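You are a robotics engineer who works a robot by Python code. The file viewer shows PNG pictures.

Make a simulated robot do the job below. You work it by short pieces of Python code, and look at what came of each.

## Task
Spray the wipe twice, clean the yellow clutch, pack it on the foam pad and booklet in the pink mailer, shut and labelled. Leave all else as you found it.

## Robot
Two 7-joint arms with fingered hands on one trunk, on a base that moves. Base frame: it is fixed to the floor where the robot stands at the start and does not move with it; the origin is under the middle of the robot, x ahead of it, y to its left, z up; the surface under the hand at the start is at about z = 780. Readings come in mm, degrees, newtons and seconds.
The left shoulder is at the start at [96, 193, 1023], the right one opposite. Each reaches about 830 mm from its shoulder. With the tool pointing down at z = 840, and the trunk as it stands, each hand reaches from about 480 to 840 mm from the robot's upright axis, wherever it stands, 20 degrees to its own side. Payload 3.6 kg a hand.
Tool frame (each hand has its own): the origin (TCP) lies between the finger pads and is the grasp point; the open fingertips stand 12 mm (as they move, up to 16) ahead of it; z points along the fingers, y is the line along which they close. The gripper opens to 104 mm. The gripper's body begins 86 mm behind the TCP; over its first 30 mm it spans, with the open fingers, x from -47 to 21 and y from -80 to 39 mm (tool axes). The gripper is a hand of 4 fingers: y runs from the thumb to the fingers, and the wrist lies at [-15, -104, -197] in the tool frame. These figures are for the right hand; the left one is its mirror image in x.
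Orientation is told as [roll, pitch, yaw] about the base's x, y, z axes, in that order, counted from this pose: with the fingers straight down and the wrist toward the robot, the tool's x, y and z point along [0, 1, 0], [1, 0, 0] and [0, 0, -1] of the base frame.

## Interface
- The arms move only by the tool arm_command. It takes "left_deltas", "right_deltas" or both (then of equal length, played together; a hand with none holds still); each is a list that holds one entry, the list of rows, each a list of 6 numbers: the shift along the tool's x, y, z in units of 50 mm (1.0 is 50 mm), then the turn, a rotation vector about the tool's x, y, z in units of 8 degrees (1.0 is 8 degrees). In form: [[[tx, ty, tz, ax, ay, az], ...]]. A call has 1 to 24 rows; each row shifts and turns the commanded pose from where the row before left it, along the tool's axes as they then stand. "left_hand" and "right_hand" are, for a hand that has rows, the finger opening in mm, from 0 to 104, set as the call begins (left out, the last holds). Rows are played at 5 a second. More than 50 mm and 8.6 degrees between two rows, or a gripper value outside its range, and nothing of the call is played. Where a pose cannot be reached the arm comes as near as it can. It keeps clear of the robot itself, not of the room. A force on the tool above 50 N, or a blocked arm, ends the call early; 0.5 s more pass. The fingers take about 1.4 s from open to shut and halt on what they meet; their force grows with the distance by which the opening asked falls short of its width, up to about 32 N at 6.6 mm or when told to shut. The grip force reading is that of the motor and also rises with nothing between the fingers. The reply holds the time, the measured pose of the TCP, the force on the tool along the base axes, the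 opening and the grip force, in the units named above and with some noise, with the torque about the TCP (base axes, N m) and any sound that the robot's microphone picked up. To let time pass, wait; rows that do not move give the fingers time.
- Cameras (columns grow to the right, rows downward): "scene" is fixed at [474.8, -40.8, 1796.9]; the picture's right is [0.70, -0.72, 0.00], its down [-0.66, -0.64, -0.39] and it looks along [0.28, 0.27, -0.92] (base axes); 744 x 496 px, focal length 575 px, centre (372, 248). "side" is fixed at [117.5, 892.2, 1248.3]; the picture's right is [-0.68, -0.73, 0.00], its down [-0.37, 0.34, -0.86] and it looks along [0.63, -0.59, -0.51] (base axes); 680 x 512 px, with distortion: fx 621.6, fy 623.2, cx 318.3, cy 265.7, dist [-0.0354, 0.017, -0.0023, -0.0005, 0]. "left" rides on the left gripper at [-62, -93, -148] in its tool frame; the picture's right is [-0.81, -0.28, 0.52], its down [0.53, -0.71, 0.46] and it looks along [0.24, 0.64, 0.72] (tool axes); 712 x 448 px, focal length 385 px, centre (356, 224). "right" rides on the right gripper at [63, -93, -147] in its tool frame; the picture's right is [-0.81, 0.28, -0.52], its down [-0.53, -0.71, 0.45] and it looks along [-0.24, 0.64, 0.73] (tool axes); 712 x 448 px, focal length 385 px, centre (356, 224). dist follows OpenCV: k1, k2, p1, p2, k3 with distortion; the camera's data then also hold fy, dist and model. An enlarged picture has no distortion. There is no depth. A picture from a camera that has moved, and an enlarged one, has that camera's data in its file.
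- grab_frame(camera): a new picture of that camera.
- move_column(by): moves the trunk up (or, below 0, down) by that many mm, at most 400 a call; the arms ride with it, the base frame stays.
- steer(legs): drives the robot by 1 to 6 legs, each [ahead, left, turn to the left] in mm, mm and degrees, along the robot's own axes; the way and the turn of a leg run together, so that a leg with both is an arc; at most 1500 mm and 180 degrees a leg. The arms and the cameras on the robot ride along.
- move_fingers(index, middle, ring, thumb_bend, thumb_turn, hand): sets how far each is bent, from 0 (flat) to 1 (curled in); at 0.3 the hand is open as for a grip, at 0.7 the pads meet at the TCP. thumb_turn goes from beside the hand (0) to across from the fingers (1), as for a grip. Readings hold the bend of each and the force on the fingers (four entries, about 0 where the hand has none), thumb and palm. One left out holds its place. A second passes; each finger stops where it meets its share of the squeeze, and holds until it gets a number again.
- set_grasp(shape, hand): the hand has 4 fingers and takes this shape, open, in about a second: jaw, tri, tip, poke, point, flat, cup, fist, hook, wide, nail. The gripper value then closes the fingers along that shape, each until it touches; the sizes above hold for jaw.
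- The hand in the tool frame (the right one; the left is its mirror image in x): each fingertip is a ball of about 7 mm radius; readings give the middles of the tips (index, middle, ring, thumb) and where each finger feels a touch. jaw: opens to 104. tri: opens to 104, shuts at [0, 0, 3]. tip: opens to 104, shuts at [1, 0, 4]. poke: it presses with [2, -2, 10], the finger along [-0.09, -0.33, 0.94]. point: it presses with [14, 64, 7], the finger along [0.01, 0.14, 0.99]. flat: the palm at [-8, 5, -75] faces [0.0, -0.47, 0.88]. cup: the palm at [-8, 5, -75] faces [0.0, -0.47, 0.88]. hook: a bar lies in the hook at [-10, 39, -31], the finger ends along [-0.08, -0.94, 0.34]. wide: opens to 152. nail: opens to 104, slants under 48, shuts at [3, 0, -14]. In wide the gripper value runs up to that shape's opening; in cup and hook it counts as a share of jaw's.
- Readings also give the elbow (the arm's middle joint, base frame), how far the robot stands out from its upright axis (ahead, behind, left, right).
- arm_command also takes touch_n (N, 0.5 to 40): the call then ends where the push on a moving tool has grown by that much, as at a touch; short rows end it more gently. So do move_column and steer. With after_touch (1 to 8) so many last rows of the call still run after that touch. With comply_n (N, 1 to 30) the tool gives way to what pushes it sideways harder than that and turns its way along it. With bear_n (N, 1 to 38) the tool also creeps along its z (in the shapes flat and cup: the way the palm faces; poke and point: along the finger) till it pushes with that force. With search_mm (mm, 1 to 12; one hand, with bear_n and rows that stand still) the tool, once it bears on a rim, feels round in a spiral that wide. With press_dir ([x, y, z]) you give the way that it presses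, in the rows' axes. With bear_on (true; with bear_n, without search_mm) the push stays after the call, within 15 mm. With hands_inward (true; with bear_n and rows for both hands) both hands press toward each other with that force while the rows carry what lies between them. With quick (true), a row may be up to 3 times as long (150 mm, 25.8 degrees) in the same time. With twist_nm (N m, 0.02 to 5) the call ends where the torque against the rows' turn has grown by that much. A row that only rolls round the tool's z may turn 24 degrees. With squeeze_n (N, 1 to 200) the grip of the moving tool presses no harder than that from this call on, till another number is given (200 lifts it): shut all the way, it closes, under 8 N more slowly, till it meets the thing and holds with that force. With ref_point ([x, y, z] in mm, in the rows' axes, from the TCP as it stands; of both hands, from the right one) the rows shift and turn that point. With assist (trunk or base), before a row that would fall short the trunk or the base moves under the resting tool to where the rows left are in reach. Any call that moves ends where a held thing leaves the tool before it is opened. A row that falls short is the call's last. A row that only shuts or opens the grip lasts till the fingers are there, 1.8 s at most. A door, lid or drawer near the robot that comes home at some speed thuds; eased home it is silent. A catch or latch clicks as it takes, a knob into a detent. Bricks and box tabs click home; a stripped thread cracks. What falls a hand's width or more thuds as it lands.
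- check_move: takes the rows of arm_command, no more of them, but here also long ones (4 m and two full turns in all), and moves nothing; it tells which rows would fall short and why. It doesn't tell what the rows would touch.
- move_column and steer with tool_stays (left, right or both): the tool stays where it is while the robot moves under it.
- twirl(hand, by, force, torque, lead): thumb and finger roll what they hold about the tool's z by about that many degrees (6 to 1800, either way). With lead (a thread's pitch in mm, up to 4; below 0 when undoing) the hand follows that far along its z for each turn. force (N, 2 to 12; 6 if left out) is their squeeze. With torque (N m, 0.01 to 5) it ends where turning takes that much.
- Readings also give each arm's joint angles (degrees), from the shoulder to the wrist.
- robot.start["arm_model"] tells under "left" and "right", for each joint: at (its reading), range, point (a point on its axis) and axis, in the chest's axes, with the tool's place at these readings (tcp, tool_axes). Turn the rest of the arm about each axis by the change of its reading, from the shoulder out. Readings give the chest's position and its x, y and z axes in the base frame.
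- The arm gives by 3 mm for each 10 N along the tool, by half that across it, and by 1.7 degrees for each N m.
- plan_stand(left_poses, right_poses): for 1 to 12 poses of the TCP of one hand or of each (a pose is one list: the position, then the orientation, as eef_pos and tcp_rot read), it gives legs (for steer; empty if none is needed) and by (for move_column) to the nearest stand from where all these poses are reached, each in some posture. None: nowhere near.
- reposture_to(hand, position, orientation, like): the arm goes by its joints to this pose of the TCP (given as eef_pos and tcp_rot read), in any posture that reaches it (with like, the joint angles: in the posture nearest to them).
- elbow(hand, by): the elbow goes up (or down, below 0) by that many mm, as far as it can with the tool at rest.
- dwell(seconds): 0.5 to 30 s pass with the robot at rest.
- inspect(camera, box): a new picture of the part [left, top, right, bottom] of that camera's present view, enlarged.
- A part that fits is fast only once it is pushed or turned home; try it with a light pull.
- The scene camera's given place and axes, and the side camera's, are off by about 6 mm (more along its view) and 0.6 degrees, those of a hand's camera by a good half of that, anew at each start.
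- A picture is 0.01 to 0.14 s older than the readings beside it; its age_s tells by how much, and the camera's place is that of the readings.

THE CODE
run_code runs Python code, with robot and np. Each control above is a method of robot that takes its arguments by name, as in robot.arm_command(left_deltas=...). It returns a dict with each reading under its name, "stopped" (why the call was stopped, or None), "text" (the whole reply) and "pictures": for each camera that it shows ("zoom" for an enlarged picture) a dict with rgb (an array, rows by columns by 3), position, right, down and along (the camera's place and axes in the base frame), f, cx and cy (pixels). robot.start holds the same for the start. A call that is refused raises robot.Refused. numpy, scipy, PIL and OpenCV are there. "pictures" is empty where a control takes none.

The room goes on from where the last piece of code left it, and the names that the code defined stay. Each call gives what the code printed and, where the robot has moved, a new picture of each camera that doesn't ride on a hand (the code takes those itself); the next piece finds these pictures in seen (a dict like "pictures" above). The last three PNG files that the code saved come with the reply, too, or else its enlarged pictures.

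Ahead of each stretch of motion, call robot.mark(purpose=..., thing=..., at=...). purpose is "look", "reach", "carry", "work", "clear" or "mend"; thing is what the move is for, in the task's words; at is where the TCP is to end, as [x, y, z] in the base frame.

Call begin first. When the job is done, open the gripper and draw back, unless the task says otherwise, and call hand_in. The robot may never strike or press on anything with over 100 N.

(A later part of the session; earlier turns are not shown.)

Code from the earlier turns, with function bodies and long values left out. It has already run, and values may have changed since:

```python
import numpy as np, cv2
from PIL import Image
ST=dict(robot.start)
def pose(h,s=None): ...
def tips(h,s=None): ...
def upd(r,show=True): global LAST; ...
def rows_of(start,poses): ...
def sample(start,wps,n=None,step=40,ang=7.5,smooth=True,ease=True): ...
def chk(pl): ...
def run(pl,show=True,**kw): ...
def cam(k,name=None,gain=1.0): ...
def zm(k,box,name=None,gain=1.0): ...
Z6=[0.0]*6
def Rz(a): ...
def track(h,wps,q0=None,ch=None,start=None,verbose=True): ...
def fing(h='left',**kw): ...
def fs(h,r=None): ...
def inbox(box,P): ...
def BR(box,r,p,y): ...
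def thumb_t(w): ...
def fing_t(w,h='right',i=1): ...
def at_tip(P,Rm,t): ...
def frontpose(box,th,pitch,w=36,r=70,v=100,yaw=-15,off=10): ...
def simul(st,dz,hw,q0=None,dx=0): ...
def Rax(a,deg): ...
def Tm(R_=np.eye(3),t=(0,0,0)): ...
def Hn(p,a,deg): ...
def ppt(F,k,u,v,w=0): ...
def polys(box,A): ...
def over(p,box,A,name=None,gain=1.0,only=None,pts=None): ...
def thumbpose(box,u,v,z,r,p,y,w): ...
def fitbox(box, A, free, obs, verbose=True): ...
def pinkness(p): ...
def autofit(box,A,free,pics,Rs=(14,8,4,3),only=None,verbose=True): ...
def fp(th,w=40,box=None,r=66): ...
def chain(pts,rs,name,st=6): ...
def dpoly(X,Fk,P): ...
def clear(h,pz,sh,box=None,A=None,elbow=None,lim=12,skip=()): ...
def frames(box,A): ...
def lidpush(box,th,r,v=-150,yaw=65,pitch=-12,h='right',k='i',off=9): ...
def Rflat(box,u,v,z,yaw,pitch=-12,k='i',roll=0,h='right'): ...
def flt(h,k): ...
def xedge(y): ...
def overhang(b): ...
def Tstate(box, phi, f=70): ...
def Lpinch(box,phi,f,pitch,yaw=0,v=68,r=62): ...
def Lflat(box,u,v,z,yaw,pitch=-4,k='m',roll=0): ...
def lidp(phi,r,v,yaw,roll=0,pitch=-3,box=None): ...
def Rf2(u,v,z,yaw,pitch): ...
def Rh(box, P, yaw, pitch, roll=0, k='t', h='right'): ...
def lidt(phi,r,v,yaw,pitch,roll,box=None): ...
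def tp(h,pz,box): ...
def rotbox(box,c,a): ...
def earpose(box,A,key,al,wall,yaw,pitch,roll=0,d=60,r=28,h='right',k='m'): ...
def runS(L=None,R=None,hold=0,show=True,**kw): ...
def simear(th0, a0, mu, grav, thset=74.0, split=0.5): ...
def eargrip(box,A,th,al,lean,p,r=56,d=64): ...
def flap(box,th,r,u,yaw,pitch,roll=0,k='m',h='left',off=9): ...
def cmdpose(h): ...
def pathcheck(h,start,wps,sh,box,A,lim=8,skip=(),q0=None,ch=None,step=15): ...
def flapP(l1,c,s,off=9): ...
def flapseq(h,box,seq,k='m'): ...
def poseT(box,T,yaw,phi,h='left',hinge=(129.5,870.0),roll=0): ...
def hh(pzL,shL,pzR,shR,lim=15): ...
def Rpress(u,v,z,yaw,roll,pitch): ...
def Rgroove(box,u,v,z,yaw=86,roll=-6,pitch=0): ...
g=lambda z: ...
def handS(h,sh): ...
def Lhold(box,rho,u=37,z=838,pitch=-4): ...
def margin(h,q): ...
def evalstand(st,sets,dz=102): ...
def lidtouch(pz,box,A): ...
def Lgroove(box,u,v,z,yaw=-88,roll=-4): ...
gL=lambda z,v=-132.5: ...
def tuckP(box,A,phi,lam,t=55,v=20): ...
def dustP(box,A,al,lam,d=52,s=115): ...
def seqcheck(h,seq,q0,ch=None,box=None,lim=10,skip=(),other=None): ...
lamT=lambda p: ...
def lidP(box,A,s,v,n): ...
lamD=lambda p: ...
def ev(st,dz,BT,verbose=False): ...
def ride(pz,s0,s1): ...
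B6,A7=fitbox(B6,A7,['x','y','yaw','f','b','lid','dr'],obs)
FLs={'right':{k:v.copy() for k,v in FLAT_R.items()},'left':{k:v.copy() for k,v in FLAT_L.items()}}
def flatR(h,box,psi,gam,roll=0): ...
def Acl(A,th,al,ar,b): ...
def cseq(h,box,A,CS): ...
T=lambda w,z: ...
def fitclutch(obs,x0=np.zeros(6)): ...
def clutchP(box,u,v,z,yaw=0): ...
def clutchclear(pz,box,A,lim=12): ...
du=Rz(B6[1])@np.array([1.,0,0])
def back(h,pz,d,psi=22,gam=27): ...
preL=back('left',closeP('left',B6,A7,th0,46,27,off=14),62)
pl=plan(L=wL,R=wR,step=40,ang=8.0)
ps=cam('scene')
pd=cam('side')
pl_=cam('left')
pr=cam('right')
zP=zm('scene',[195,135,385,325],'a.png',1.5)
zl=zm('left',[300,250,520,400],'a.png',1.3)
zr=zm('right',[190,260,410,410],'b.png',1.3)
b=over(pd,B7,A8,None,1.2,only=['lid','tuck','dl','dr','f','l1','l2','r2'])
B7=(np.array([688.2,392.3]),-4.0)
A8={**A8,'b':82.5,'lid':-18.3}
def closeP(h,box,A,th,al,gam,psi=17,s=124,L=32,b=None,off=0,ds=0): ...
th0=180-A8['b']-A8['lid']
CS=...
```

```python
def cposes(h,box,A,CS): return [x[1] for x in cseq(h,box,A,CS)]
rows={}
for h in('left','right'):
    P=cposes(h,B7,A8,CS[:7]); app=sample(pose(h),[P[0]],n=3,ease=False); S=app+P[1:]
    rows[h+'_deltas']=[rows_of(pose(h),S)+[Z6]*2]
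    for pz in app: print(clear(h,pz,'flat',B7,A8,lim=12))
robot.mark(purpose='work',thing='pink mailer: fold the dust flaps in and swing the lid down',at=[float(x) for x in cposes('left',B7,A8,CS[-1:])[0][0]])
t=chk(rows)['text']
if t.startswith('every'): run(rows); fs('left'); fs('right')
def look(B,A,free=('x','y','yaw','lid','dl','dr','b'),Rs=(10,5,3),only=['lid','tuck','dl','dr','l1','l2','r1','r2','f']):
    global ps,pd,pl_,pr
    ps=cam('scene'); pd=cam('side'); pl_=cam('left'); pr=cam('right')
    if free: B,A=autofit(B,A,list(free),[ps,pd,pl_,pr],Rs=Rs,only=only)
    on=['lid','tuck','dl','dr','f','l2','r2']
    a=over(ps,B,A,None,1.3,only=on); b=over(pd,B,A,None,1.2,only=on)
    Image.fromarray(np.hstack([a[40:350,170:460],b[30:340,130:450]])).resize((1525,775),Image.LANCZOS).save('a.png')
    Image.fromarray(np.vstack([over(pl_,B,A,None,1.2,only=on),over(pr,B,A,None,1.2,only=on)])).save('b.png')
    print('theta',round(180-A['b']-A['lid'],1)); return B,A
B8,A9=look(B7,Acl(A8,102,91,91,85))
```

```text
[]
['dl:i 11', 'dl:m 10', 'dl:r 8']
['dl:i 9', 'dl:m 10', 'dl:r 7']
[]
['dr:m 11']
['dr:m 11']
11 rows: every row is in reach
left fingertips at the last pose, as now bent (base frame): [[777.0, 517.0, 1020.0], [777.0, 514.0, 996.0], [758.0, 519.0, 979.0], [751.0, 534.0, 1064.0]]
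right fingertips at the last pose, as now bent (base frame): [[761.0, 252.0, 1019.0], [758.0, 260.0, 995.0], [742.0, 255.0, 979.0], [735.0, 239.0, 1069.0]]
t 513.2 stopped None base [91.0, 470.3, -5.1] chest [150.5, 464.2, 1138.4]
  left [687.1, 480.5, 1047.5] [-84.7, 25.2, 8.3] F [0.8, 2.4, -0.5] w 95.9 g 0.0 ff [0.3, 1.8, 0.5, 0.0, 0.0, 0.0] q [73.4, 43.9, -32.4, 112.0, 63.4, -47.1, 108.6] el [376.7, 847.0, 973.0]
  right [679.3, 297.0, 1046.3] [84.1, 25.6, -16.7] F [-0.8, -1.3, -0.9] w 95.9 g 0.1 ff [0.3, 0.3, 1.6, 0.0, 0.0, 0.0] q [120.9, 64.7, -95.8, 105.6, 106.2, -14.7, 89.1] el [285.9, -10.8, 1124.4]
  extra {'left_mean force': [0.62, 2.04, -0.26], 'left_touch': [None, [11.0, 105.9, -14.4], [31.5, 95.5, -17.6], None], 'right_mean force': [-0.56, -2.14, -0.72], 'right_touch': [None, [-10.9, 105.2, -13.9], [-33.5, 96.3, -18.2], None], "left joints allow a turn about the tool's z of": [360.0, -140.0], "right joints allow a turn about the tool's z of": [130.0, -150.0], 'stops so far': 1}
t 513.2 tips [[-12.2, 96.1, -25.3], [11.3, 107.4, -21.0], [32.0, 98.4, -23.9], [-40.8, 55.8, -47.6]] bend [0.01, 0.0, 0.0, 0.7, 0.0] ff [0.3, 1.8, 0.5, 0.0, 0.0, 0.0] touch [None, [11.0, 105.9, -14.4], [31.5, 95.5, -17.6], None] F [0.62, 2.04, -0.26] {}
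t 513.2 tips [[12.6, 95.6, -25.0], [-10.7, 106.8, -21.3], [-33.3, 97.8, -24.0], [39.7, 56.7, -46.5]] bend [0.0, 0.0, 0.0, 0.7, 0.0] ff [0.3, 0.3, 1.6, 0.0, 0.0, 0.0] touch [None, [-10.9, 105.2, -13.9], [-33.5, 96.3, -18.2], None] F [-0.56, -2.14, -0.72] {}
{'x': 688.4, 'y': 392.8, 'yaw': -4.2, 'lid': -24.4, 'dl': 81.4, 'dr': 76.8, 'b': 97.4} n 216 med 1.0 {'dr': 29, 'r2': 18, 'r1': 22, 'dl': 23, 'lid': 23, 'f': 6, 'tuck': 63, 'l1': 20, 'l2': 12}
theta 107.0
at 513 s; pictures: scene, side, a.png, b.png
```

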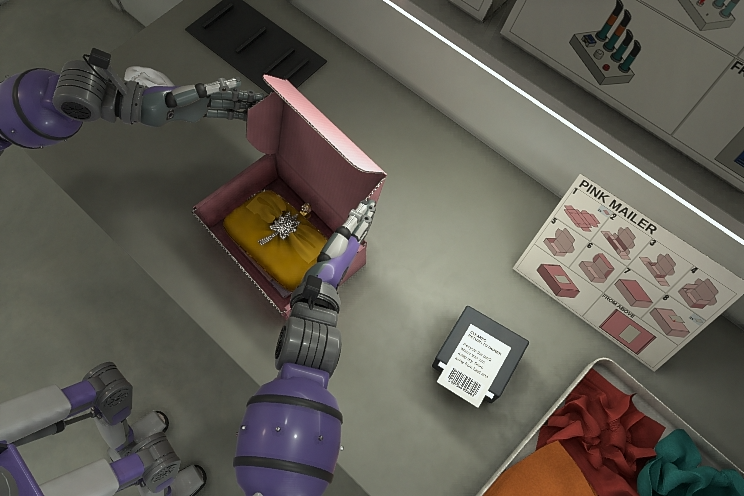

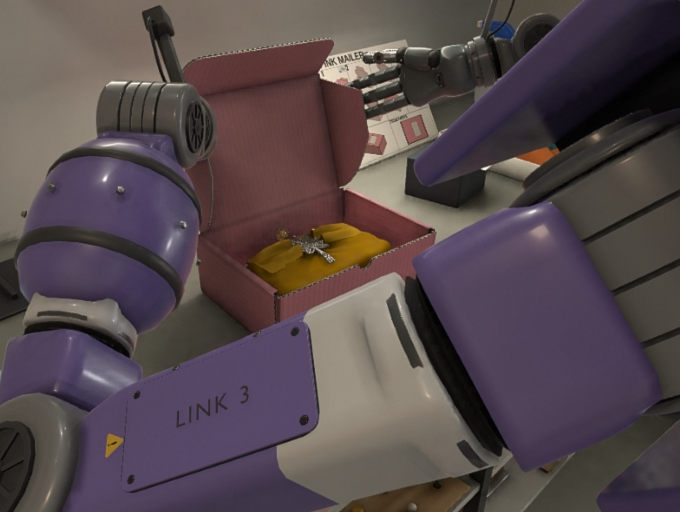

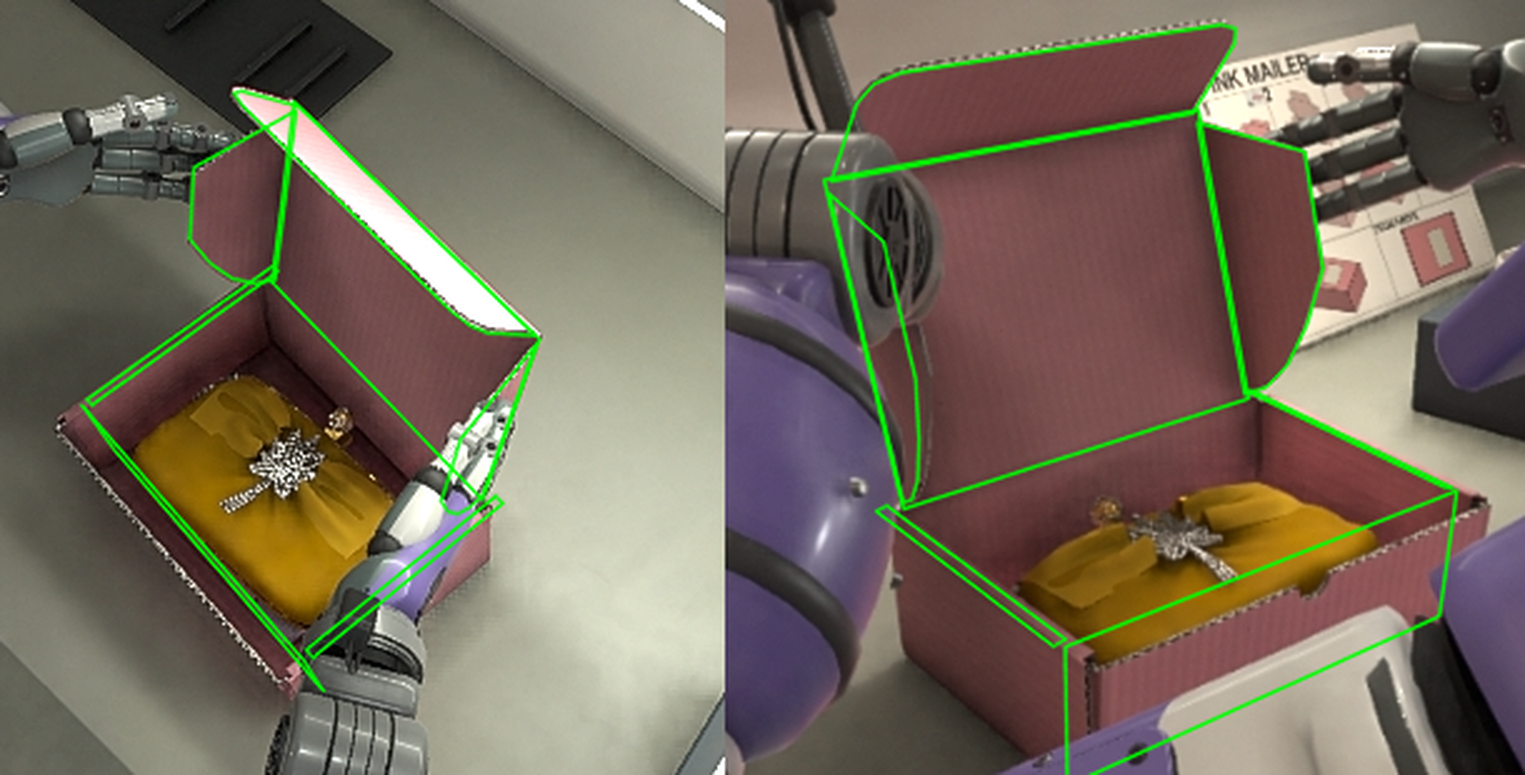

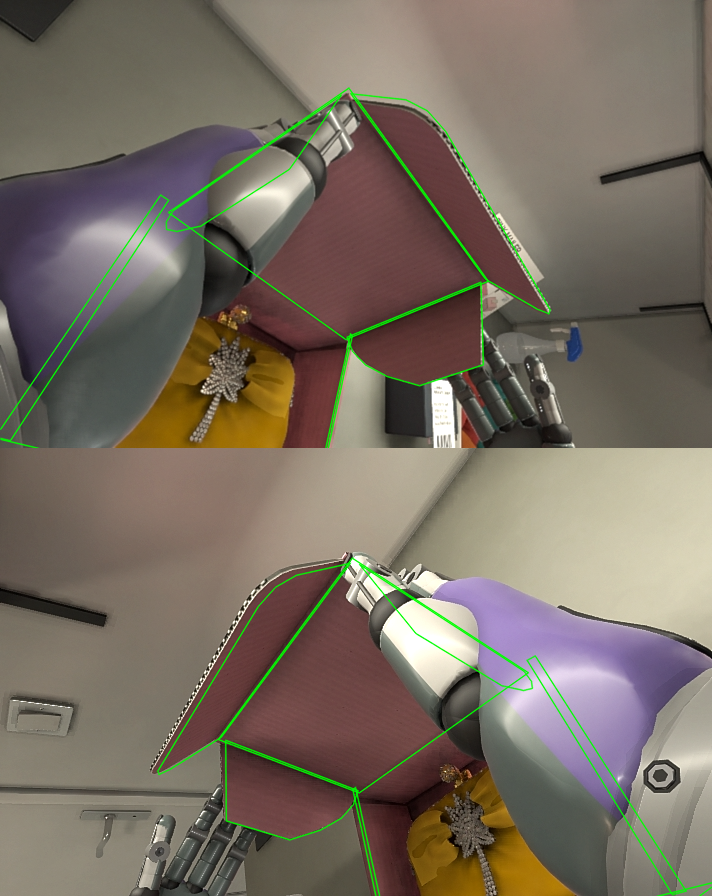

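```python
B8=(B7[0]-20*du[:2],B7[1])
B8,A9=look(B8,{**A9,'b':84,'lid':-11},Rs=(8,5,3))
def onflap(h,B,A):
    k='dl' if h=='left' else 'dr'; F=frames(B,A)[k]; L_=(tips(h)-F[:3,3])@F[:3,:3]
    return np.round(np.c_[L_[:,0]-172,abs(L_[:,1])-121,L_[:,2]+3],1)[:3].tolist()
print(onflap('left',B8,A9),onflap('right',B8,A9))
```

```text
{'x': 671.3, 'y': 393.8, 'yaw': -4.0, 'lid': -13.7, 'dl': 84.0, 'dr': 77.2, 'b': 86.4} n 237 med 1.01 {'dr': 29, 'r2': 20, 'r1': 28, 'dl': 23, 'lid': 23, 'f': 22, 'tuck': 54, 'l1': 27, 'l2': 11}
theta 107.3
[[148.7, 45.7, -3.7], [123.7, 37.2, -2.5], [104.6, 49.5, -2.3]] [[149.0, 43.3, -7.5], [124.2, 35.3, -8.0], [103.3, 48.0, -6.2]]
at 513 s; pictures: a.png, b.png
```

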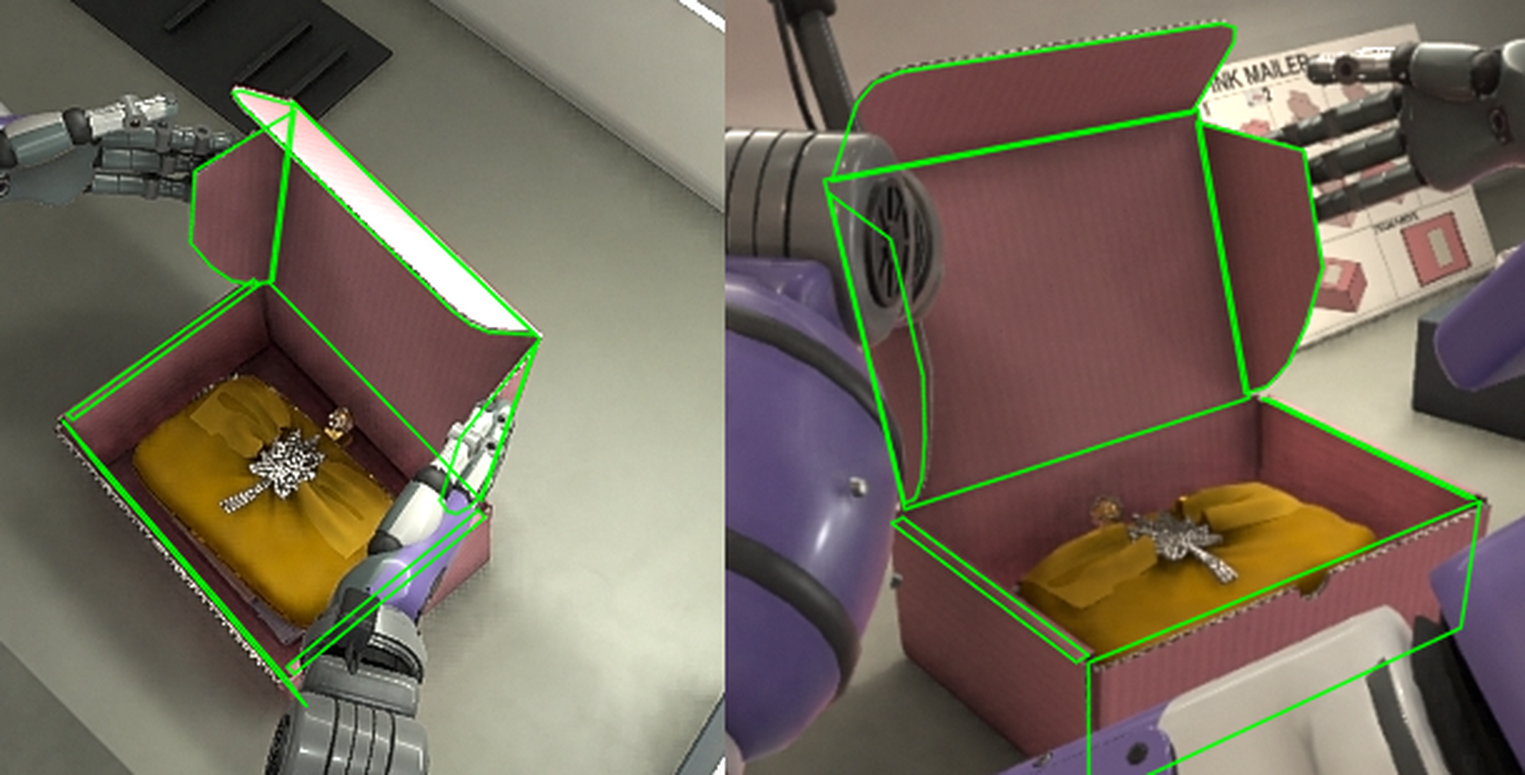

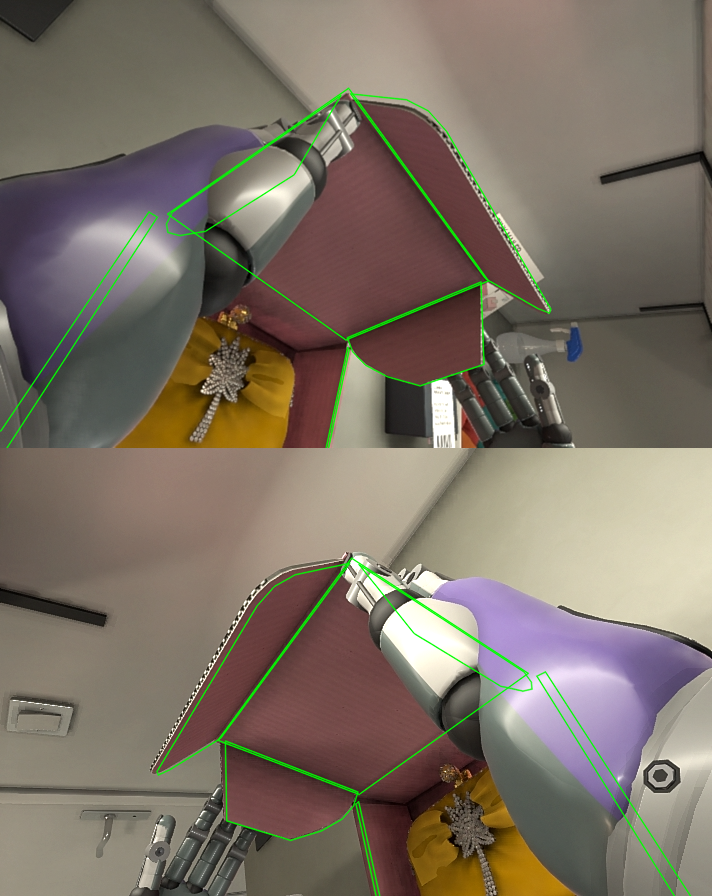

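```python
B8=(np.array([668.8,394.0]),-4.0); A9={**A9,'b':84.3,'lid':-11.6,'dl':89}
for h in('left','right'):
    T=np.array(ST[h+'_fingertips']); FLs[h]=dict(zip('imrt',T))
print(onflap('left',B8,A9),onflap('right',B8,A9),[np.round(inbox(B8,tips(h))[1],1) for h in('left','right')])
def swingP(h,box,A,th,al,gam,s,d,b,psi=19,roll=0):
    k='dl' if h=='left' else 'dr'; sg=1 if h=='left' else -1
    F=frames(box,{**A,'b':b,'lid':180-th-b,k:al})[k]; Rm,f,m=flatR(h,box,psi,gam,roll)
    pz=at_tip((F@np.array([172+s,sg*(121+d),-10,1]))[:3],Rm,FLs[h]['m'])
    T=np.array([pz[0]+Rm@FLs[h][x] for x in 'imr']); w=((T-F[:3,3])@F[:3,2]).max()+10
    return (pz[0]-F[:3,2]*w,Rm)
SW=[(104,94,93,25,122.5,36,85),(99,98,98,24,121,36,86),(92,99,99,22,119.5,36,88),(85,99,99,20,118,36,89),(78,99,99,18,117,36,89)]
for h in('left','right'):
    sq=[(str(c[0]),swingP(h,B8,A9,c[0],c[1] if h=='left' else c[2],*c[3:]),'flat',Acl(A9,c[0],c[1],c[2],c[6])) for c in SW]
    seqcheck(h,sq,ST[h+'_joint angles'],box=B8,lim=10); print([np.round(inbox(B8,pz[0]+pz[1]@FLs[h]['m']),1).tolist() for _,pz,_,_ in sq])
```

```text
[[148.8, 45.6, -7.6], [123.8, 37.3, -5.7], [104.7, 49.6, -6.6]] [[149.1, 44.0, -7.4], [124.3, 35.9, -7.9], [103.4, 48.6, -6.1]] [array([ 98.6, 128.9, 993.3]), array([ 102.7, -138.1,  992.5])]
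104 [ 677.  483. 1046.] [-86.  25.   6.] q [ 71.  45. -32. 113.  66. -45. 106.] err 0.0 el [370. 851. 969.] ['dl:i 2', 'dl:m -1', 'dl:r 2'] 
99 [ 663.  481. 1042.] [-86.  24.   6.] q [ 69.  46. -31. 117.  64. -44. 108.] err 0.0 el [361. 856. 965.] ['dl:i 3', 'dl:m -0', 'dl:r 3'] 
92 [ 643.  482. 1034.] [-86.  22.   6.] q [ 64.  48. -30. 121.  60. -41. 109.] err 0.0 el [344. 865. 959.] ['dl:i 2', 'dl:m -0', 'dl:r 3'] 
85 [ 626.  483. 1025.] [-87.  20.   6.] q [ 59.  50. -29. 125.  57. -38. 110.] err 0.0 el [327. 872. 953.] ['dl:i 2', 'dl:m -0', 'dl:r 4'] 
78 [ 611.  484. 1014.] [-87.  18.   6.] q [ 54.  51. -28. 127.  53. -35. 111.] err 0.0 el [311. 877. 948.] ['dl:i 2', 'dl:m -0', 'dl:r 4'] 
[[90.4, 127.0, 991.9], [77.3, 124.4, 989.6], [59.2, 123.8, 985.2], [43.4, 123.8, 978.8], [30.0, 123.8, 971.3]]
104 [ 665.  304. 1045.] [ 86.  25. -14.] q [118.  66. -93. 108. 110. -13.  84.] err 0.0 el [ 279.  -15. 1117.] ['dr:i 2', 'dr:m -0', 'dr:r 1'] 
99 [ 651.  309. 1041.] [ 86.  24. -14.] q [120.  68. -97. 112. 104. -10.  89.] err 0.0 el [ 271.  -18. 1121.] ['dr:i 2', 'dr:m -1', 'dr:r 3'] 
92 [ 631.  311. 1033.] [ 86.  22. -14.] q [ 124.   70. -104.  116.   92.   -5.   99.] err 0.0 el [ 258.  -23. 1127.] ['dr:i 2', 'dr:m -1', 'dr:r 3'] 
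85 [ 614.  312. 1024.] [ 87.  20. -14.] q [111.  73. -93. 120.  70.  -5. 115.] err 0.0 el [ 243.  -28. 1106.] ['dr:i 1', 'dr:m -0', 'dr:r 4'] 
78 [ 599.  313. 1013.] [ 87.  18. -14.] q [ 97.  75. -81. 122.  55.  -5. 125.] err 0.0 el [ 228.  -30. 1087.] ['dr:i 1', 'dr:m -1', 'dr:r 4'] 
[[90.6, -127.6, 991.9], [77.3, -124.4, 989.6], [59.2, -123.8, 985.2], [43.4, -123.8, 978.8], [30.0, -123.8, 971.3]]
at 513 s; pictures: none, as the robot has not moved
```

```python
SW=[(105.5,93,89,26,123,36,85),(103,97,97,26,121.5,36,85),(98,99,99,26.5,120,36,86),(93,99,99,27,119,36,87),(88,99,99,27.5,118,36,88)]
def swing(B,A,SW,hold=2,roll=0,psi=18,doit=True):
    rows={}
    for h in('left','right'):
        S=[swingP(h,B,A,c[0],c[1] if h=='left' else c[2],*c[3:],psi=psi,roll=roll) for c in SW]
        rows[h+'_deltas']=[rows_of(cmdpose(h),S)+[Z6]*hold]
        print(h,np.round(np.array(rows[h+'_deltas'][0])[:len(S),:3]*50,1).tolist(),clear(h,S[-1],'flat',B,Acl(A,*SW[-1][:3],SW[-1][6]),lim=12))
    t=robot.check_move(**rows)['text']
    if not t.startswith('every'): print(t); return
    if doit: run(rows); fs('left'); fs('right')
swing(B8,A9,SW)
B9,A10=look(B8,Acl(A9,88,99,99,87),free=('x','y','yaw','lid','dl','dr'))
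print(onflap('left',B9,A10),onflap('right',B9,A10))
```

```text
left [[2.3, -4.1, -1.9], [4.2, -5.3, 1.6], [7.0, -10.3, -0.5], [7.3, -9.3, -1.7], [8.1, -8.5, -1.5]] ['dl:i 2', 'dl:m -1', 'dl:r 4']
right [[-4.1, -9.1, 3.3], [-4.3, -6.3, 4.0], [-7.0, -10.3, -0.5], [-7.4, -9.3, -1.7], [-8.1, -8.5, -1.5]] ['dr:i 1', 'dr:m -1', 'dr:r 4']
t 515.1 stopped None base [91.0, 470.3, -5.1] chest [150.3, 464.2, 1138.5]
  left [639.4, 482.8, 1040.4] [-84.3, 26.8, 8.1] F [0.1, 3.1, 1.3] w 0.0 g 0.1 ff [0.1, 2.5, 0.0, 0.1, 0.0, 0.0] q [67.1, 48.1, -29.8, 122.4, 60.3, -48.2, 115.6] el [351.8, 863.8, 966.0]
  right [632.0, 310.7, 1039.5] [84.8, 26.6, -15.8] F [-0.7, -3.6, 0.8] w 95.9 g 0.1 ff [0.0, 3.1, 0.0, 0.0, 0.0, 0.0] q [124.8, 70.3, -102.0, 117.0, 87.4, -11.5, 109.0] el [255.2, -22.2, 1130.9]
  extra {'left_mean force': [0.33, 2.77, 1.03], 'left_touch': [None, [10.0, 105.0, -14.1], None, None], 'right_mean force': [-0.65, -2.75, 1.18], 'right_touch': [None, [-10.0, 105.8, -15.3], None, None], "left joints allow a turn about the tool's z of": [360.0, -140.0], "right joints allow a turn about the tool's z of": [140.0, -360.0], 'stops so far': 1}
t 515.1 tips [[-12.2, 96.1, -25.3], [10.7, 105.9, -19.2], [31.9, 97.3, -24.1], [-40.8, 55.8, -47.6]] bend [0.0, 0.0, 0.0, 0.7, 0.0] ff [0.1, 2.5, 0.0, 0.1, 0.0, 0.0] touch [None, [10.0, 105.0, -14.1], None, None] F [0.33, 2.77, 1.03] {}
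t 515.1 tips [[12.8, 96.6, -24.8], [-10.4, 106.9, -20.5], [-32.6, 96.9, -24.1], [39.7, 56.7, -46.5]] bend [0.01, 0.0, 0.01, 0.7, 0.0] ff [0.0, 3.1, 0.0, 0.0, 0.0, 0.0] touch [None, [-10.0, 105.8, -15.3], None, None] F [-0.65, -2.75, 1.18] {}
{'x': 666.4, 'y': 395.6, 'yaw': -4.0, 'lid': 4.5, 'dl': 92.7, 'dr': 93.4} n 287 med 0.81 {'dr': 36, 'r2': 20, 'r1': 33, 'dl': 21, 'lid': 50, 'f': 22, 'tuck': 67, 'l1': 21, 'l2': 17}
theta 88.5
[[146.8, 36.8, -7.3], [121.5, 38.7, -3.2], [107.5, 56.9, -7.4]] [[146.2, 30.9, -8.4], [120.6, 32.6, -6.1], [106.1, 52.3, -9.0]]
at 515 s; pictures: scene, side, a.png, b.png
```

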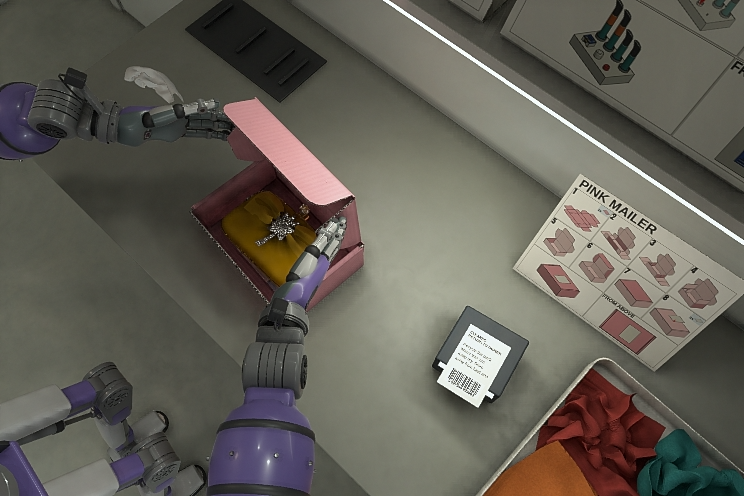

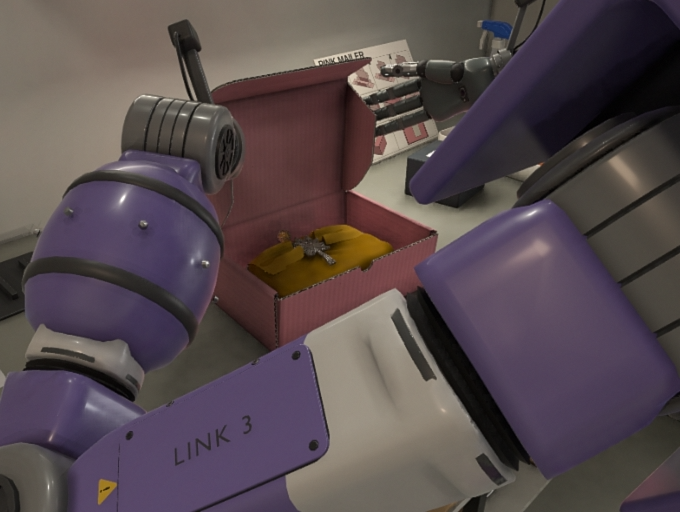

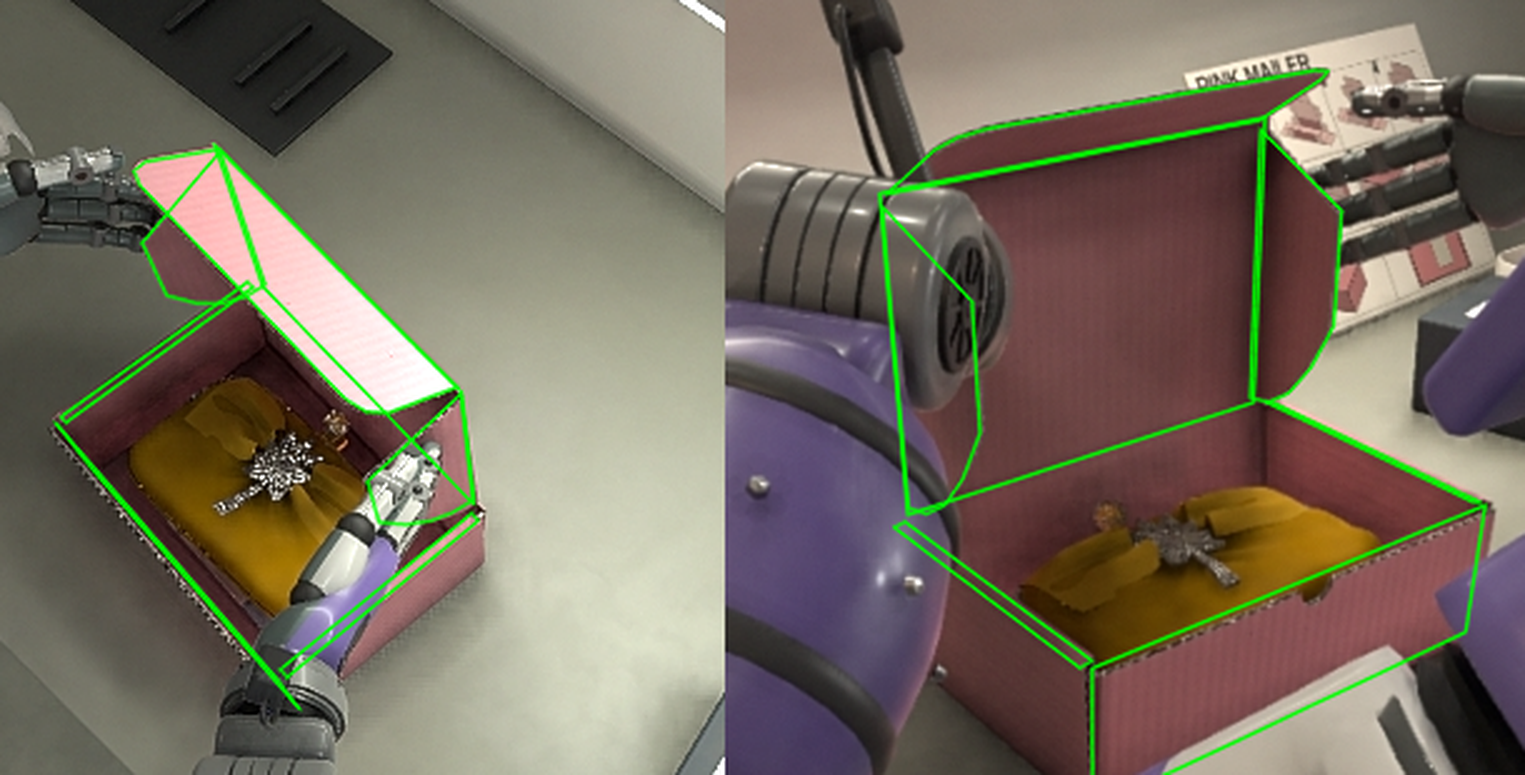

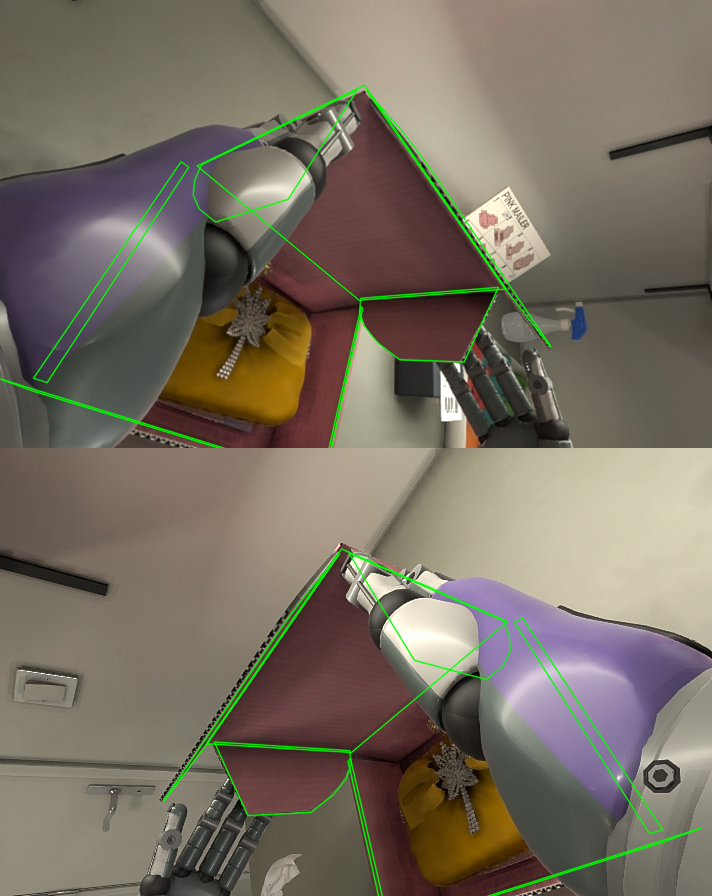

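```python
def swing(B,A,SW,dd={'left':0,'right':0},hold=2,roll=0,psi=18,doit=True):
    rows={}
    for h in('left','right'):
        S=[swingP(h,B,A,c[0],c[1] if h=='left' else c[2],c[3],c[4],c[5]+dd[h],c[6],psi=psi,roll=roll) for c in SW]
        rows[h+'_deltas']=[rows_of(cmdpose(h),S)+[Z6]*hold]
        print(h,[np.round(inbox(B,pz[0]+pz[1]@FLs[h]['m']),1).tolist() for pz in [pose(h)]+S],clear(h,S[-1],'flat',B,Acl(A,*SW[-1][:3],SW[-1][6]),lim=12))
    t=robot.check_move(**rows)['text']
    if not t.startswith('every'): print(t); return
    if doit: run(rows); fs('left'); fs('right')
B9=(np.array([665.8,395.2]),-4.0)
SW=[(85,102,102,28,119,36,87),(80,102.5,102.5,28.5,118.5,36,87.5),(74,102.5,102.5,29,118,36,88),(68,102.5,102.5,30,117.5,36,88),(62,102.5,102.5,31,117,36,88),(58,102.5,102.5,31.5,117,36,88)]
swing(B9,A10,SW,dd={'left':1.5,'right':-2})
B10,A11=look(B9,Acl(A10,58,97,97,88),free=('x','y','yaw','lid','dl','dr'))
print(onflap('left',B10,A11),onflap('right',B10,A11))
zP=zm('scene',[185,130,385,330],'c.png',1.5)
```

```text
left [[52.6, 126.3, 983.8], [44.7, 121.5, 979.6], [34.2, 121.2, 974.4], [22.4, 121.2, 967.3], [12.2, 121.4, 959.0], [2.9, 122.0, 949.6], [-2.9, 122.4, 943.2]] ['dl:i -1', 'dl:m 1', 'dl:r 7']
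right [[57.3, -127.1, 983.9], [48.1, -122.2, 979.9], [37.5, -121.9, 975.0], [25.7, -122.1, 968.2], [15.2, -122.7, 960.2], [5.8, -123.3, 951.2], [-0.1, -123.6, 944.9]] ['lid:i 11', 'dr:i -1', 'dr:m 1', 'dr:r 8']
t 517.1 stopped None base [91.0, 470.3, -5.1] chest [150.7, 464.4, 1137.4]
  left [588.7, 483.4, 1004.2] [-83.9, 31.0, 7.5] F [-0.4, 0.6, -0.4] w 0.0 g 0.0 ff [0.1, 0.1, 0.0, 0.1, 0.0, 0.0] q [57.6, 53.0, -28.6, 131.4, 57.0, -46.2, 121.9] el [317.4, 886.3, 959.7]
  right [577.0, 319.3, 1007.1] [83.6, 31.3, -16.0] F [-0.5, 0.8, -0.2] w 95.9 g 0.1 ff [0.0, 0.0, 0.0, 0.1, 0.0, 0.0] q [120.8, 76.6, -102.4, 127.5, 68.8, -13.2, 127.0] el [223.3, -31.9, 1119.9]
  extra {'left_mean force': [0.19, -0.33, -0.09], 'right_mean force': [-0.05, 0.01, -0.02], "left joints allow a turn about the tool's z of": [360.0, -140.0], "right joints allow a turn about the tool's z of": [140.0, 0.0], 'stops so far': 1}
t 517.1 tips [[-12.2, 96.1, -25.3], [10.8, 106.0, -19.1], [31.9, 97.3, -24.1], [-40.8, 55.8, -47.6]] bend [0.0, 0.0, 0.01, 0.7, 0.0] ff [0.1, 0.1, 0.0, 0.1, 0.0, 0.0] touch None F [0.19, -0.33, -0.09] {}
t 517.1 tips [[12.8, 96.6, -24.8], [-10.3, 101.6, -14.1], [-32.6, 96.9, -24.1], [39.7, 56.7, -46.5]] bend [0.01, 0.02, 0.01, 0.7, 0.0] ff [0.0, 0.0, 0.0, 0.1, 0.0, 0.0] touch None F [-0.05, 0.01, -0.02] {}
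{'x': 664.4, 'y': 395.4, 'yaw': -4.3, 'lid': 33.3, 'dl': 70.7, 'dr': 97.0} n 139 med 0.82 {'r2': 10, 'r1': 41, 'lid': 1, 'f': 67, 'tuck': 4, 'l1': 14, 'l2': 2}
theta 58.7
[[135.2, 23.7, 6.7], [115.0, 36.9, 16.0], [113.8, 59.8, 20.4]] [[136.7, 21.0, -3.6], [120.3, 39.6, 3.8], [115.9, 61.0, -8.1]]
at 517 s; pictures: scene, side, a.png, b.png, c.png
```

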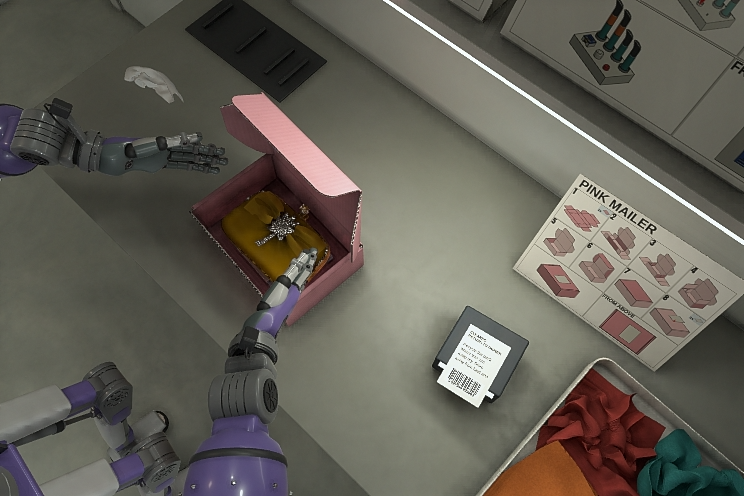

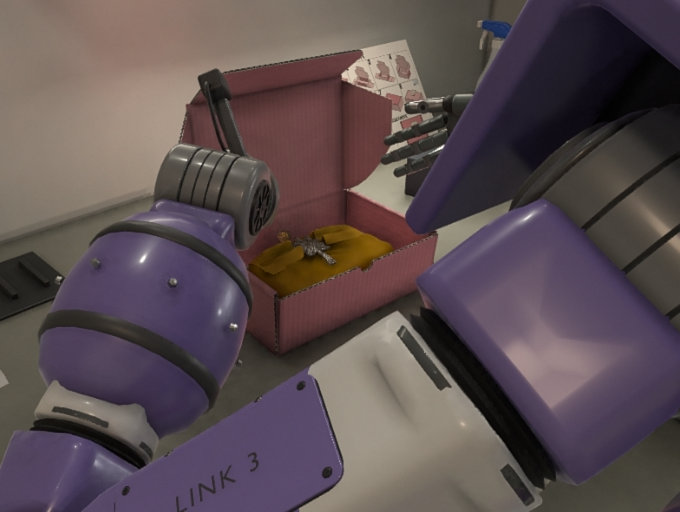

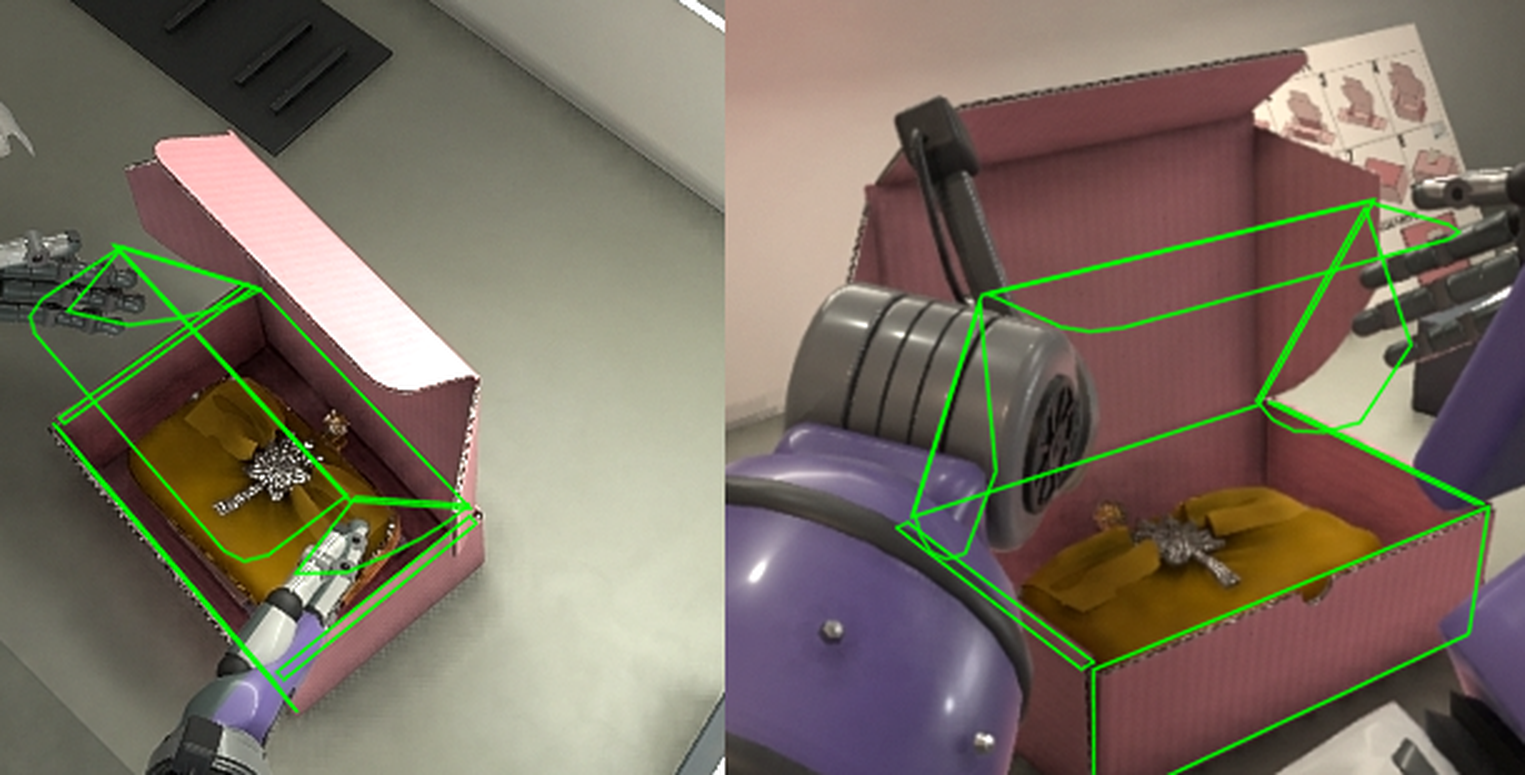

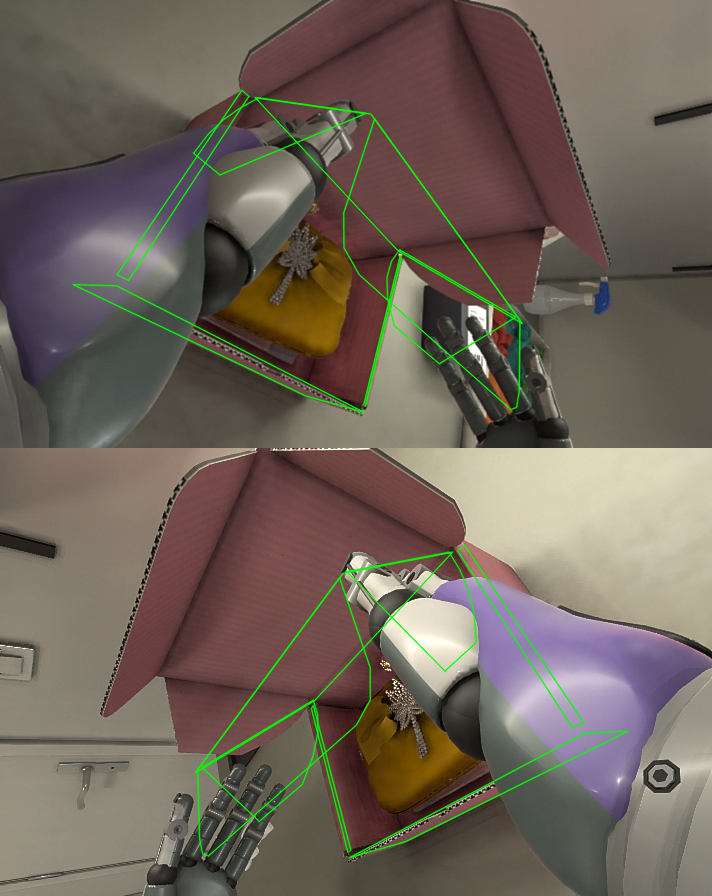

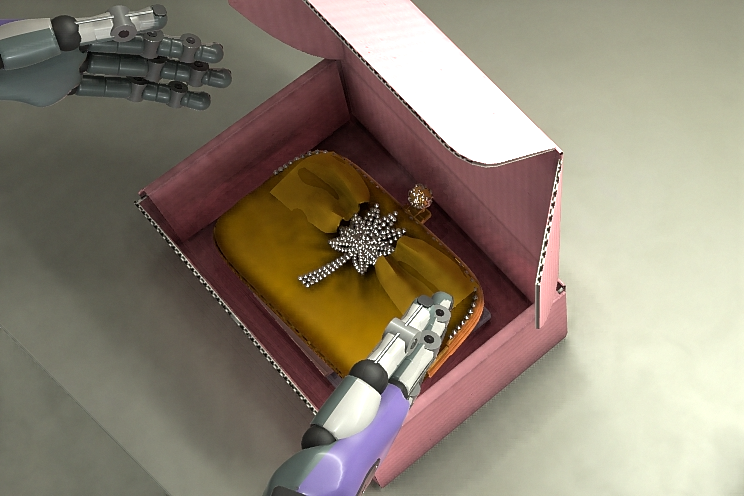

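```python
B10,A11=look(B9,Acl(A10,94,56,54,85),free=('x','y','yaw','lid','dl','dr','tuck'))
robot.mark(purpose='mend',thing='pink mailer: take the lid and dust flaps again, fingers behind the lid',at=[740,560,985])
fing('left',ring=0.42); fing('right',ring=0.42)
```

```text
{'x': 664.3, 'y': 395.9, 'yaw': -4.6, 'lid': 2.6, 'dl': 55.0, 'dr': 51.2, 'tuck': 53.7} n 336 med 1.01 {'dr': 40, 'r2': 21, 'r1': 53, 'dl': 29, 'lid': 28, 'f': 67, 'tuck': 65, 'l1': 18, 'l2': 15}
theta 92.4
t 518.4 tips [[-12.2, 96.1, -25.3], [10.8, 106.0, -19.1], [28.4, 49.9, 1.4], [-40.8, 55.8, -47.6]] bend [0.0, 0.0, 0.37, 0.72, 0.06] ff [0.0, 0.0, 0.0, 0.0, 0.1, 0.0] touch None F [-0.06, 0.16, -0.17] {}
t 519.7 tips [[12.8, 96.6, -24.8], [-10.6, 102.9, -14.9], [-27.8, 48.1, 1.3], [40.4, 57.7, -47.1]] bend [0.01, 0.01, 0.39, 0.73, 0.06] ff [0.0, 0.0, 0.0, 0.0, 0.0, 0.0] touch None F [0.05, 0.04, -0.03] {}
at 520 s; pictures: scene, side, a.png, b.png
```

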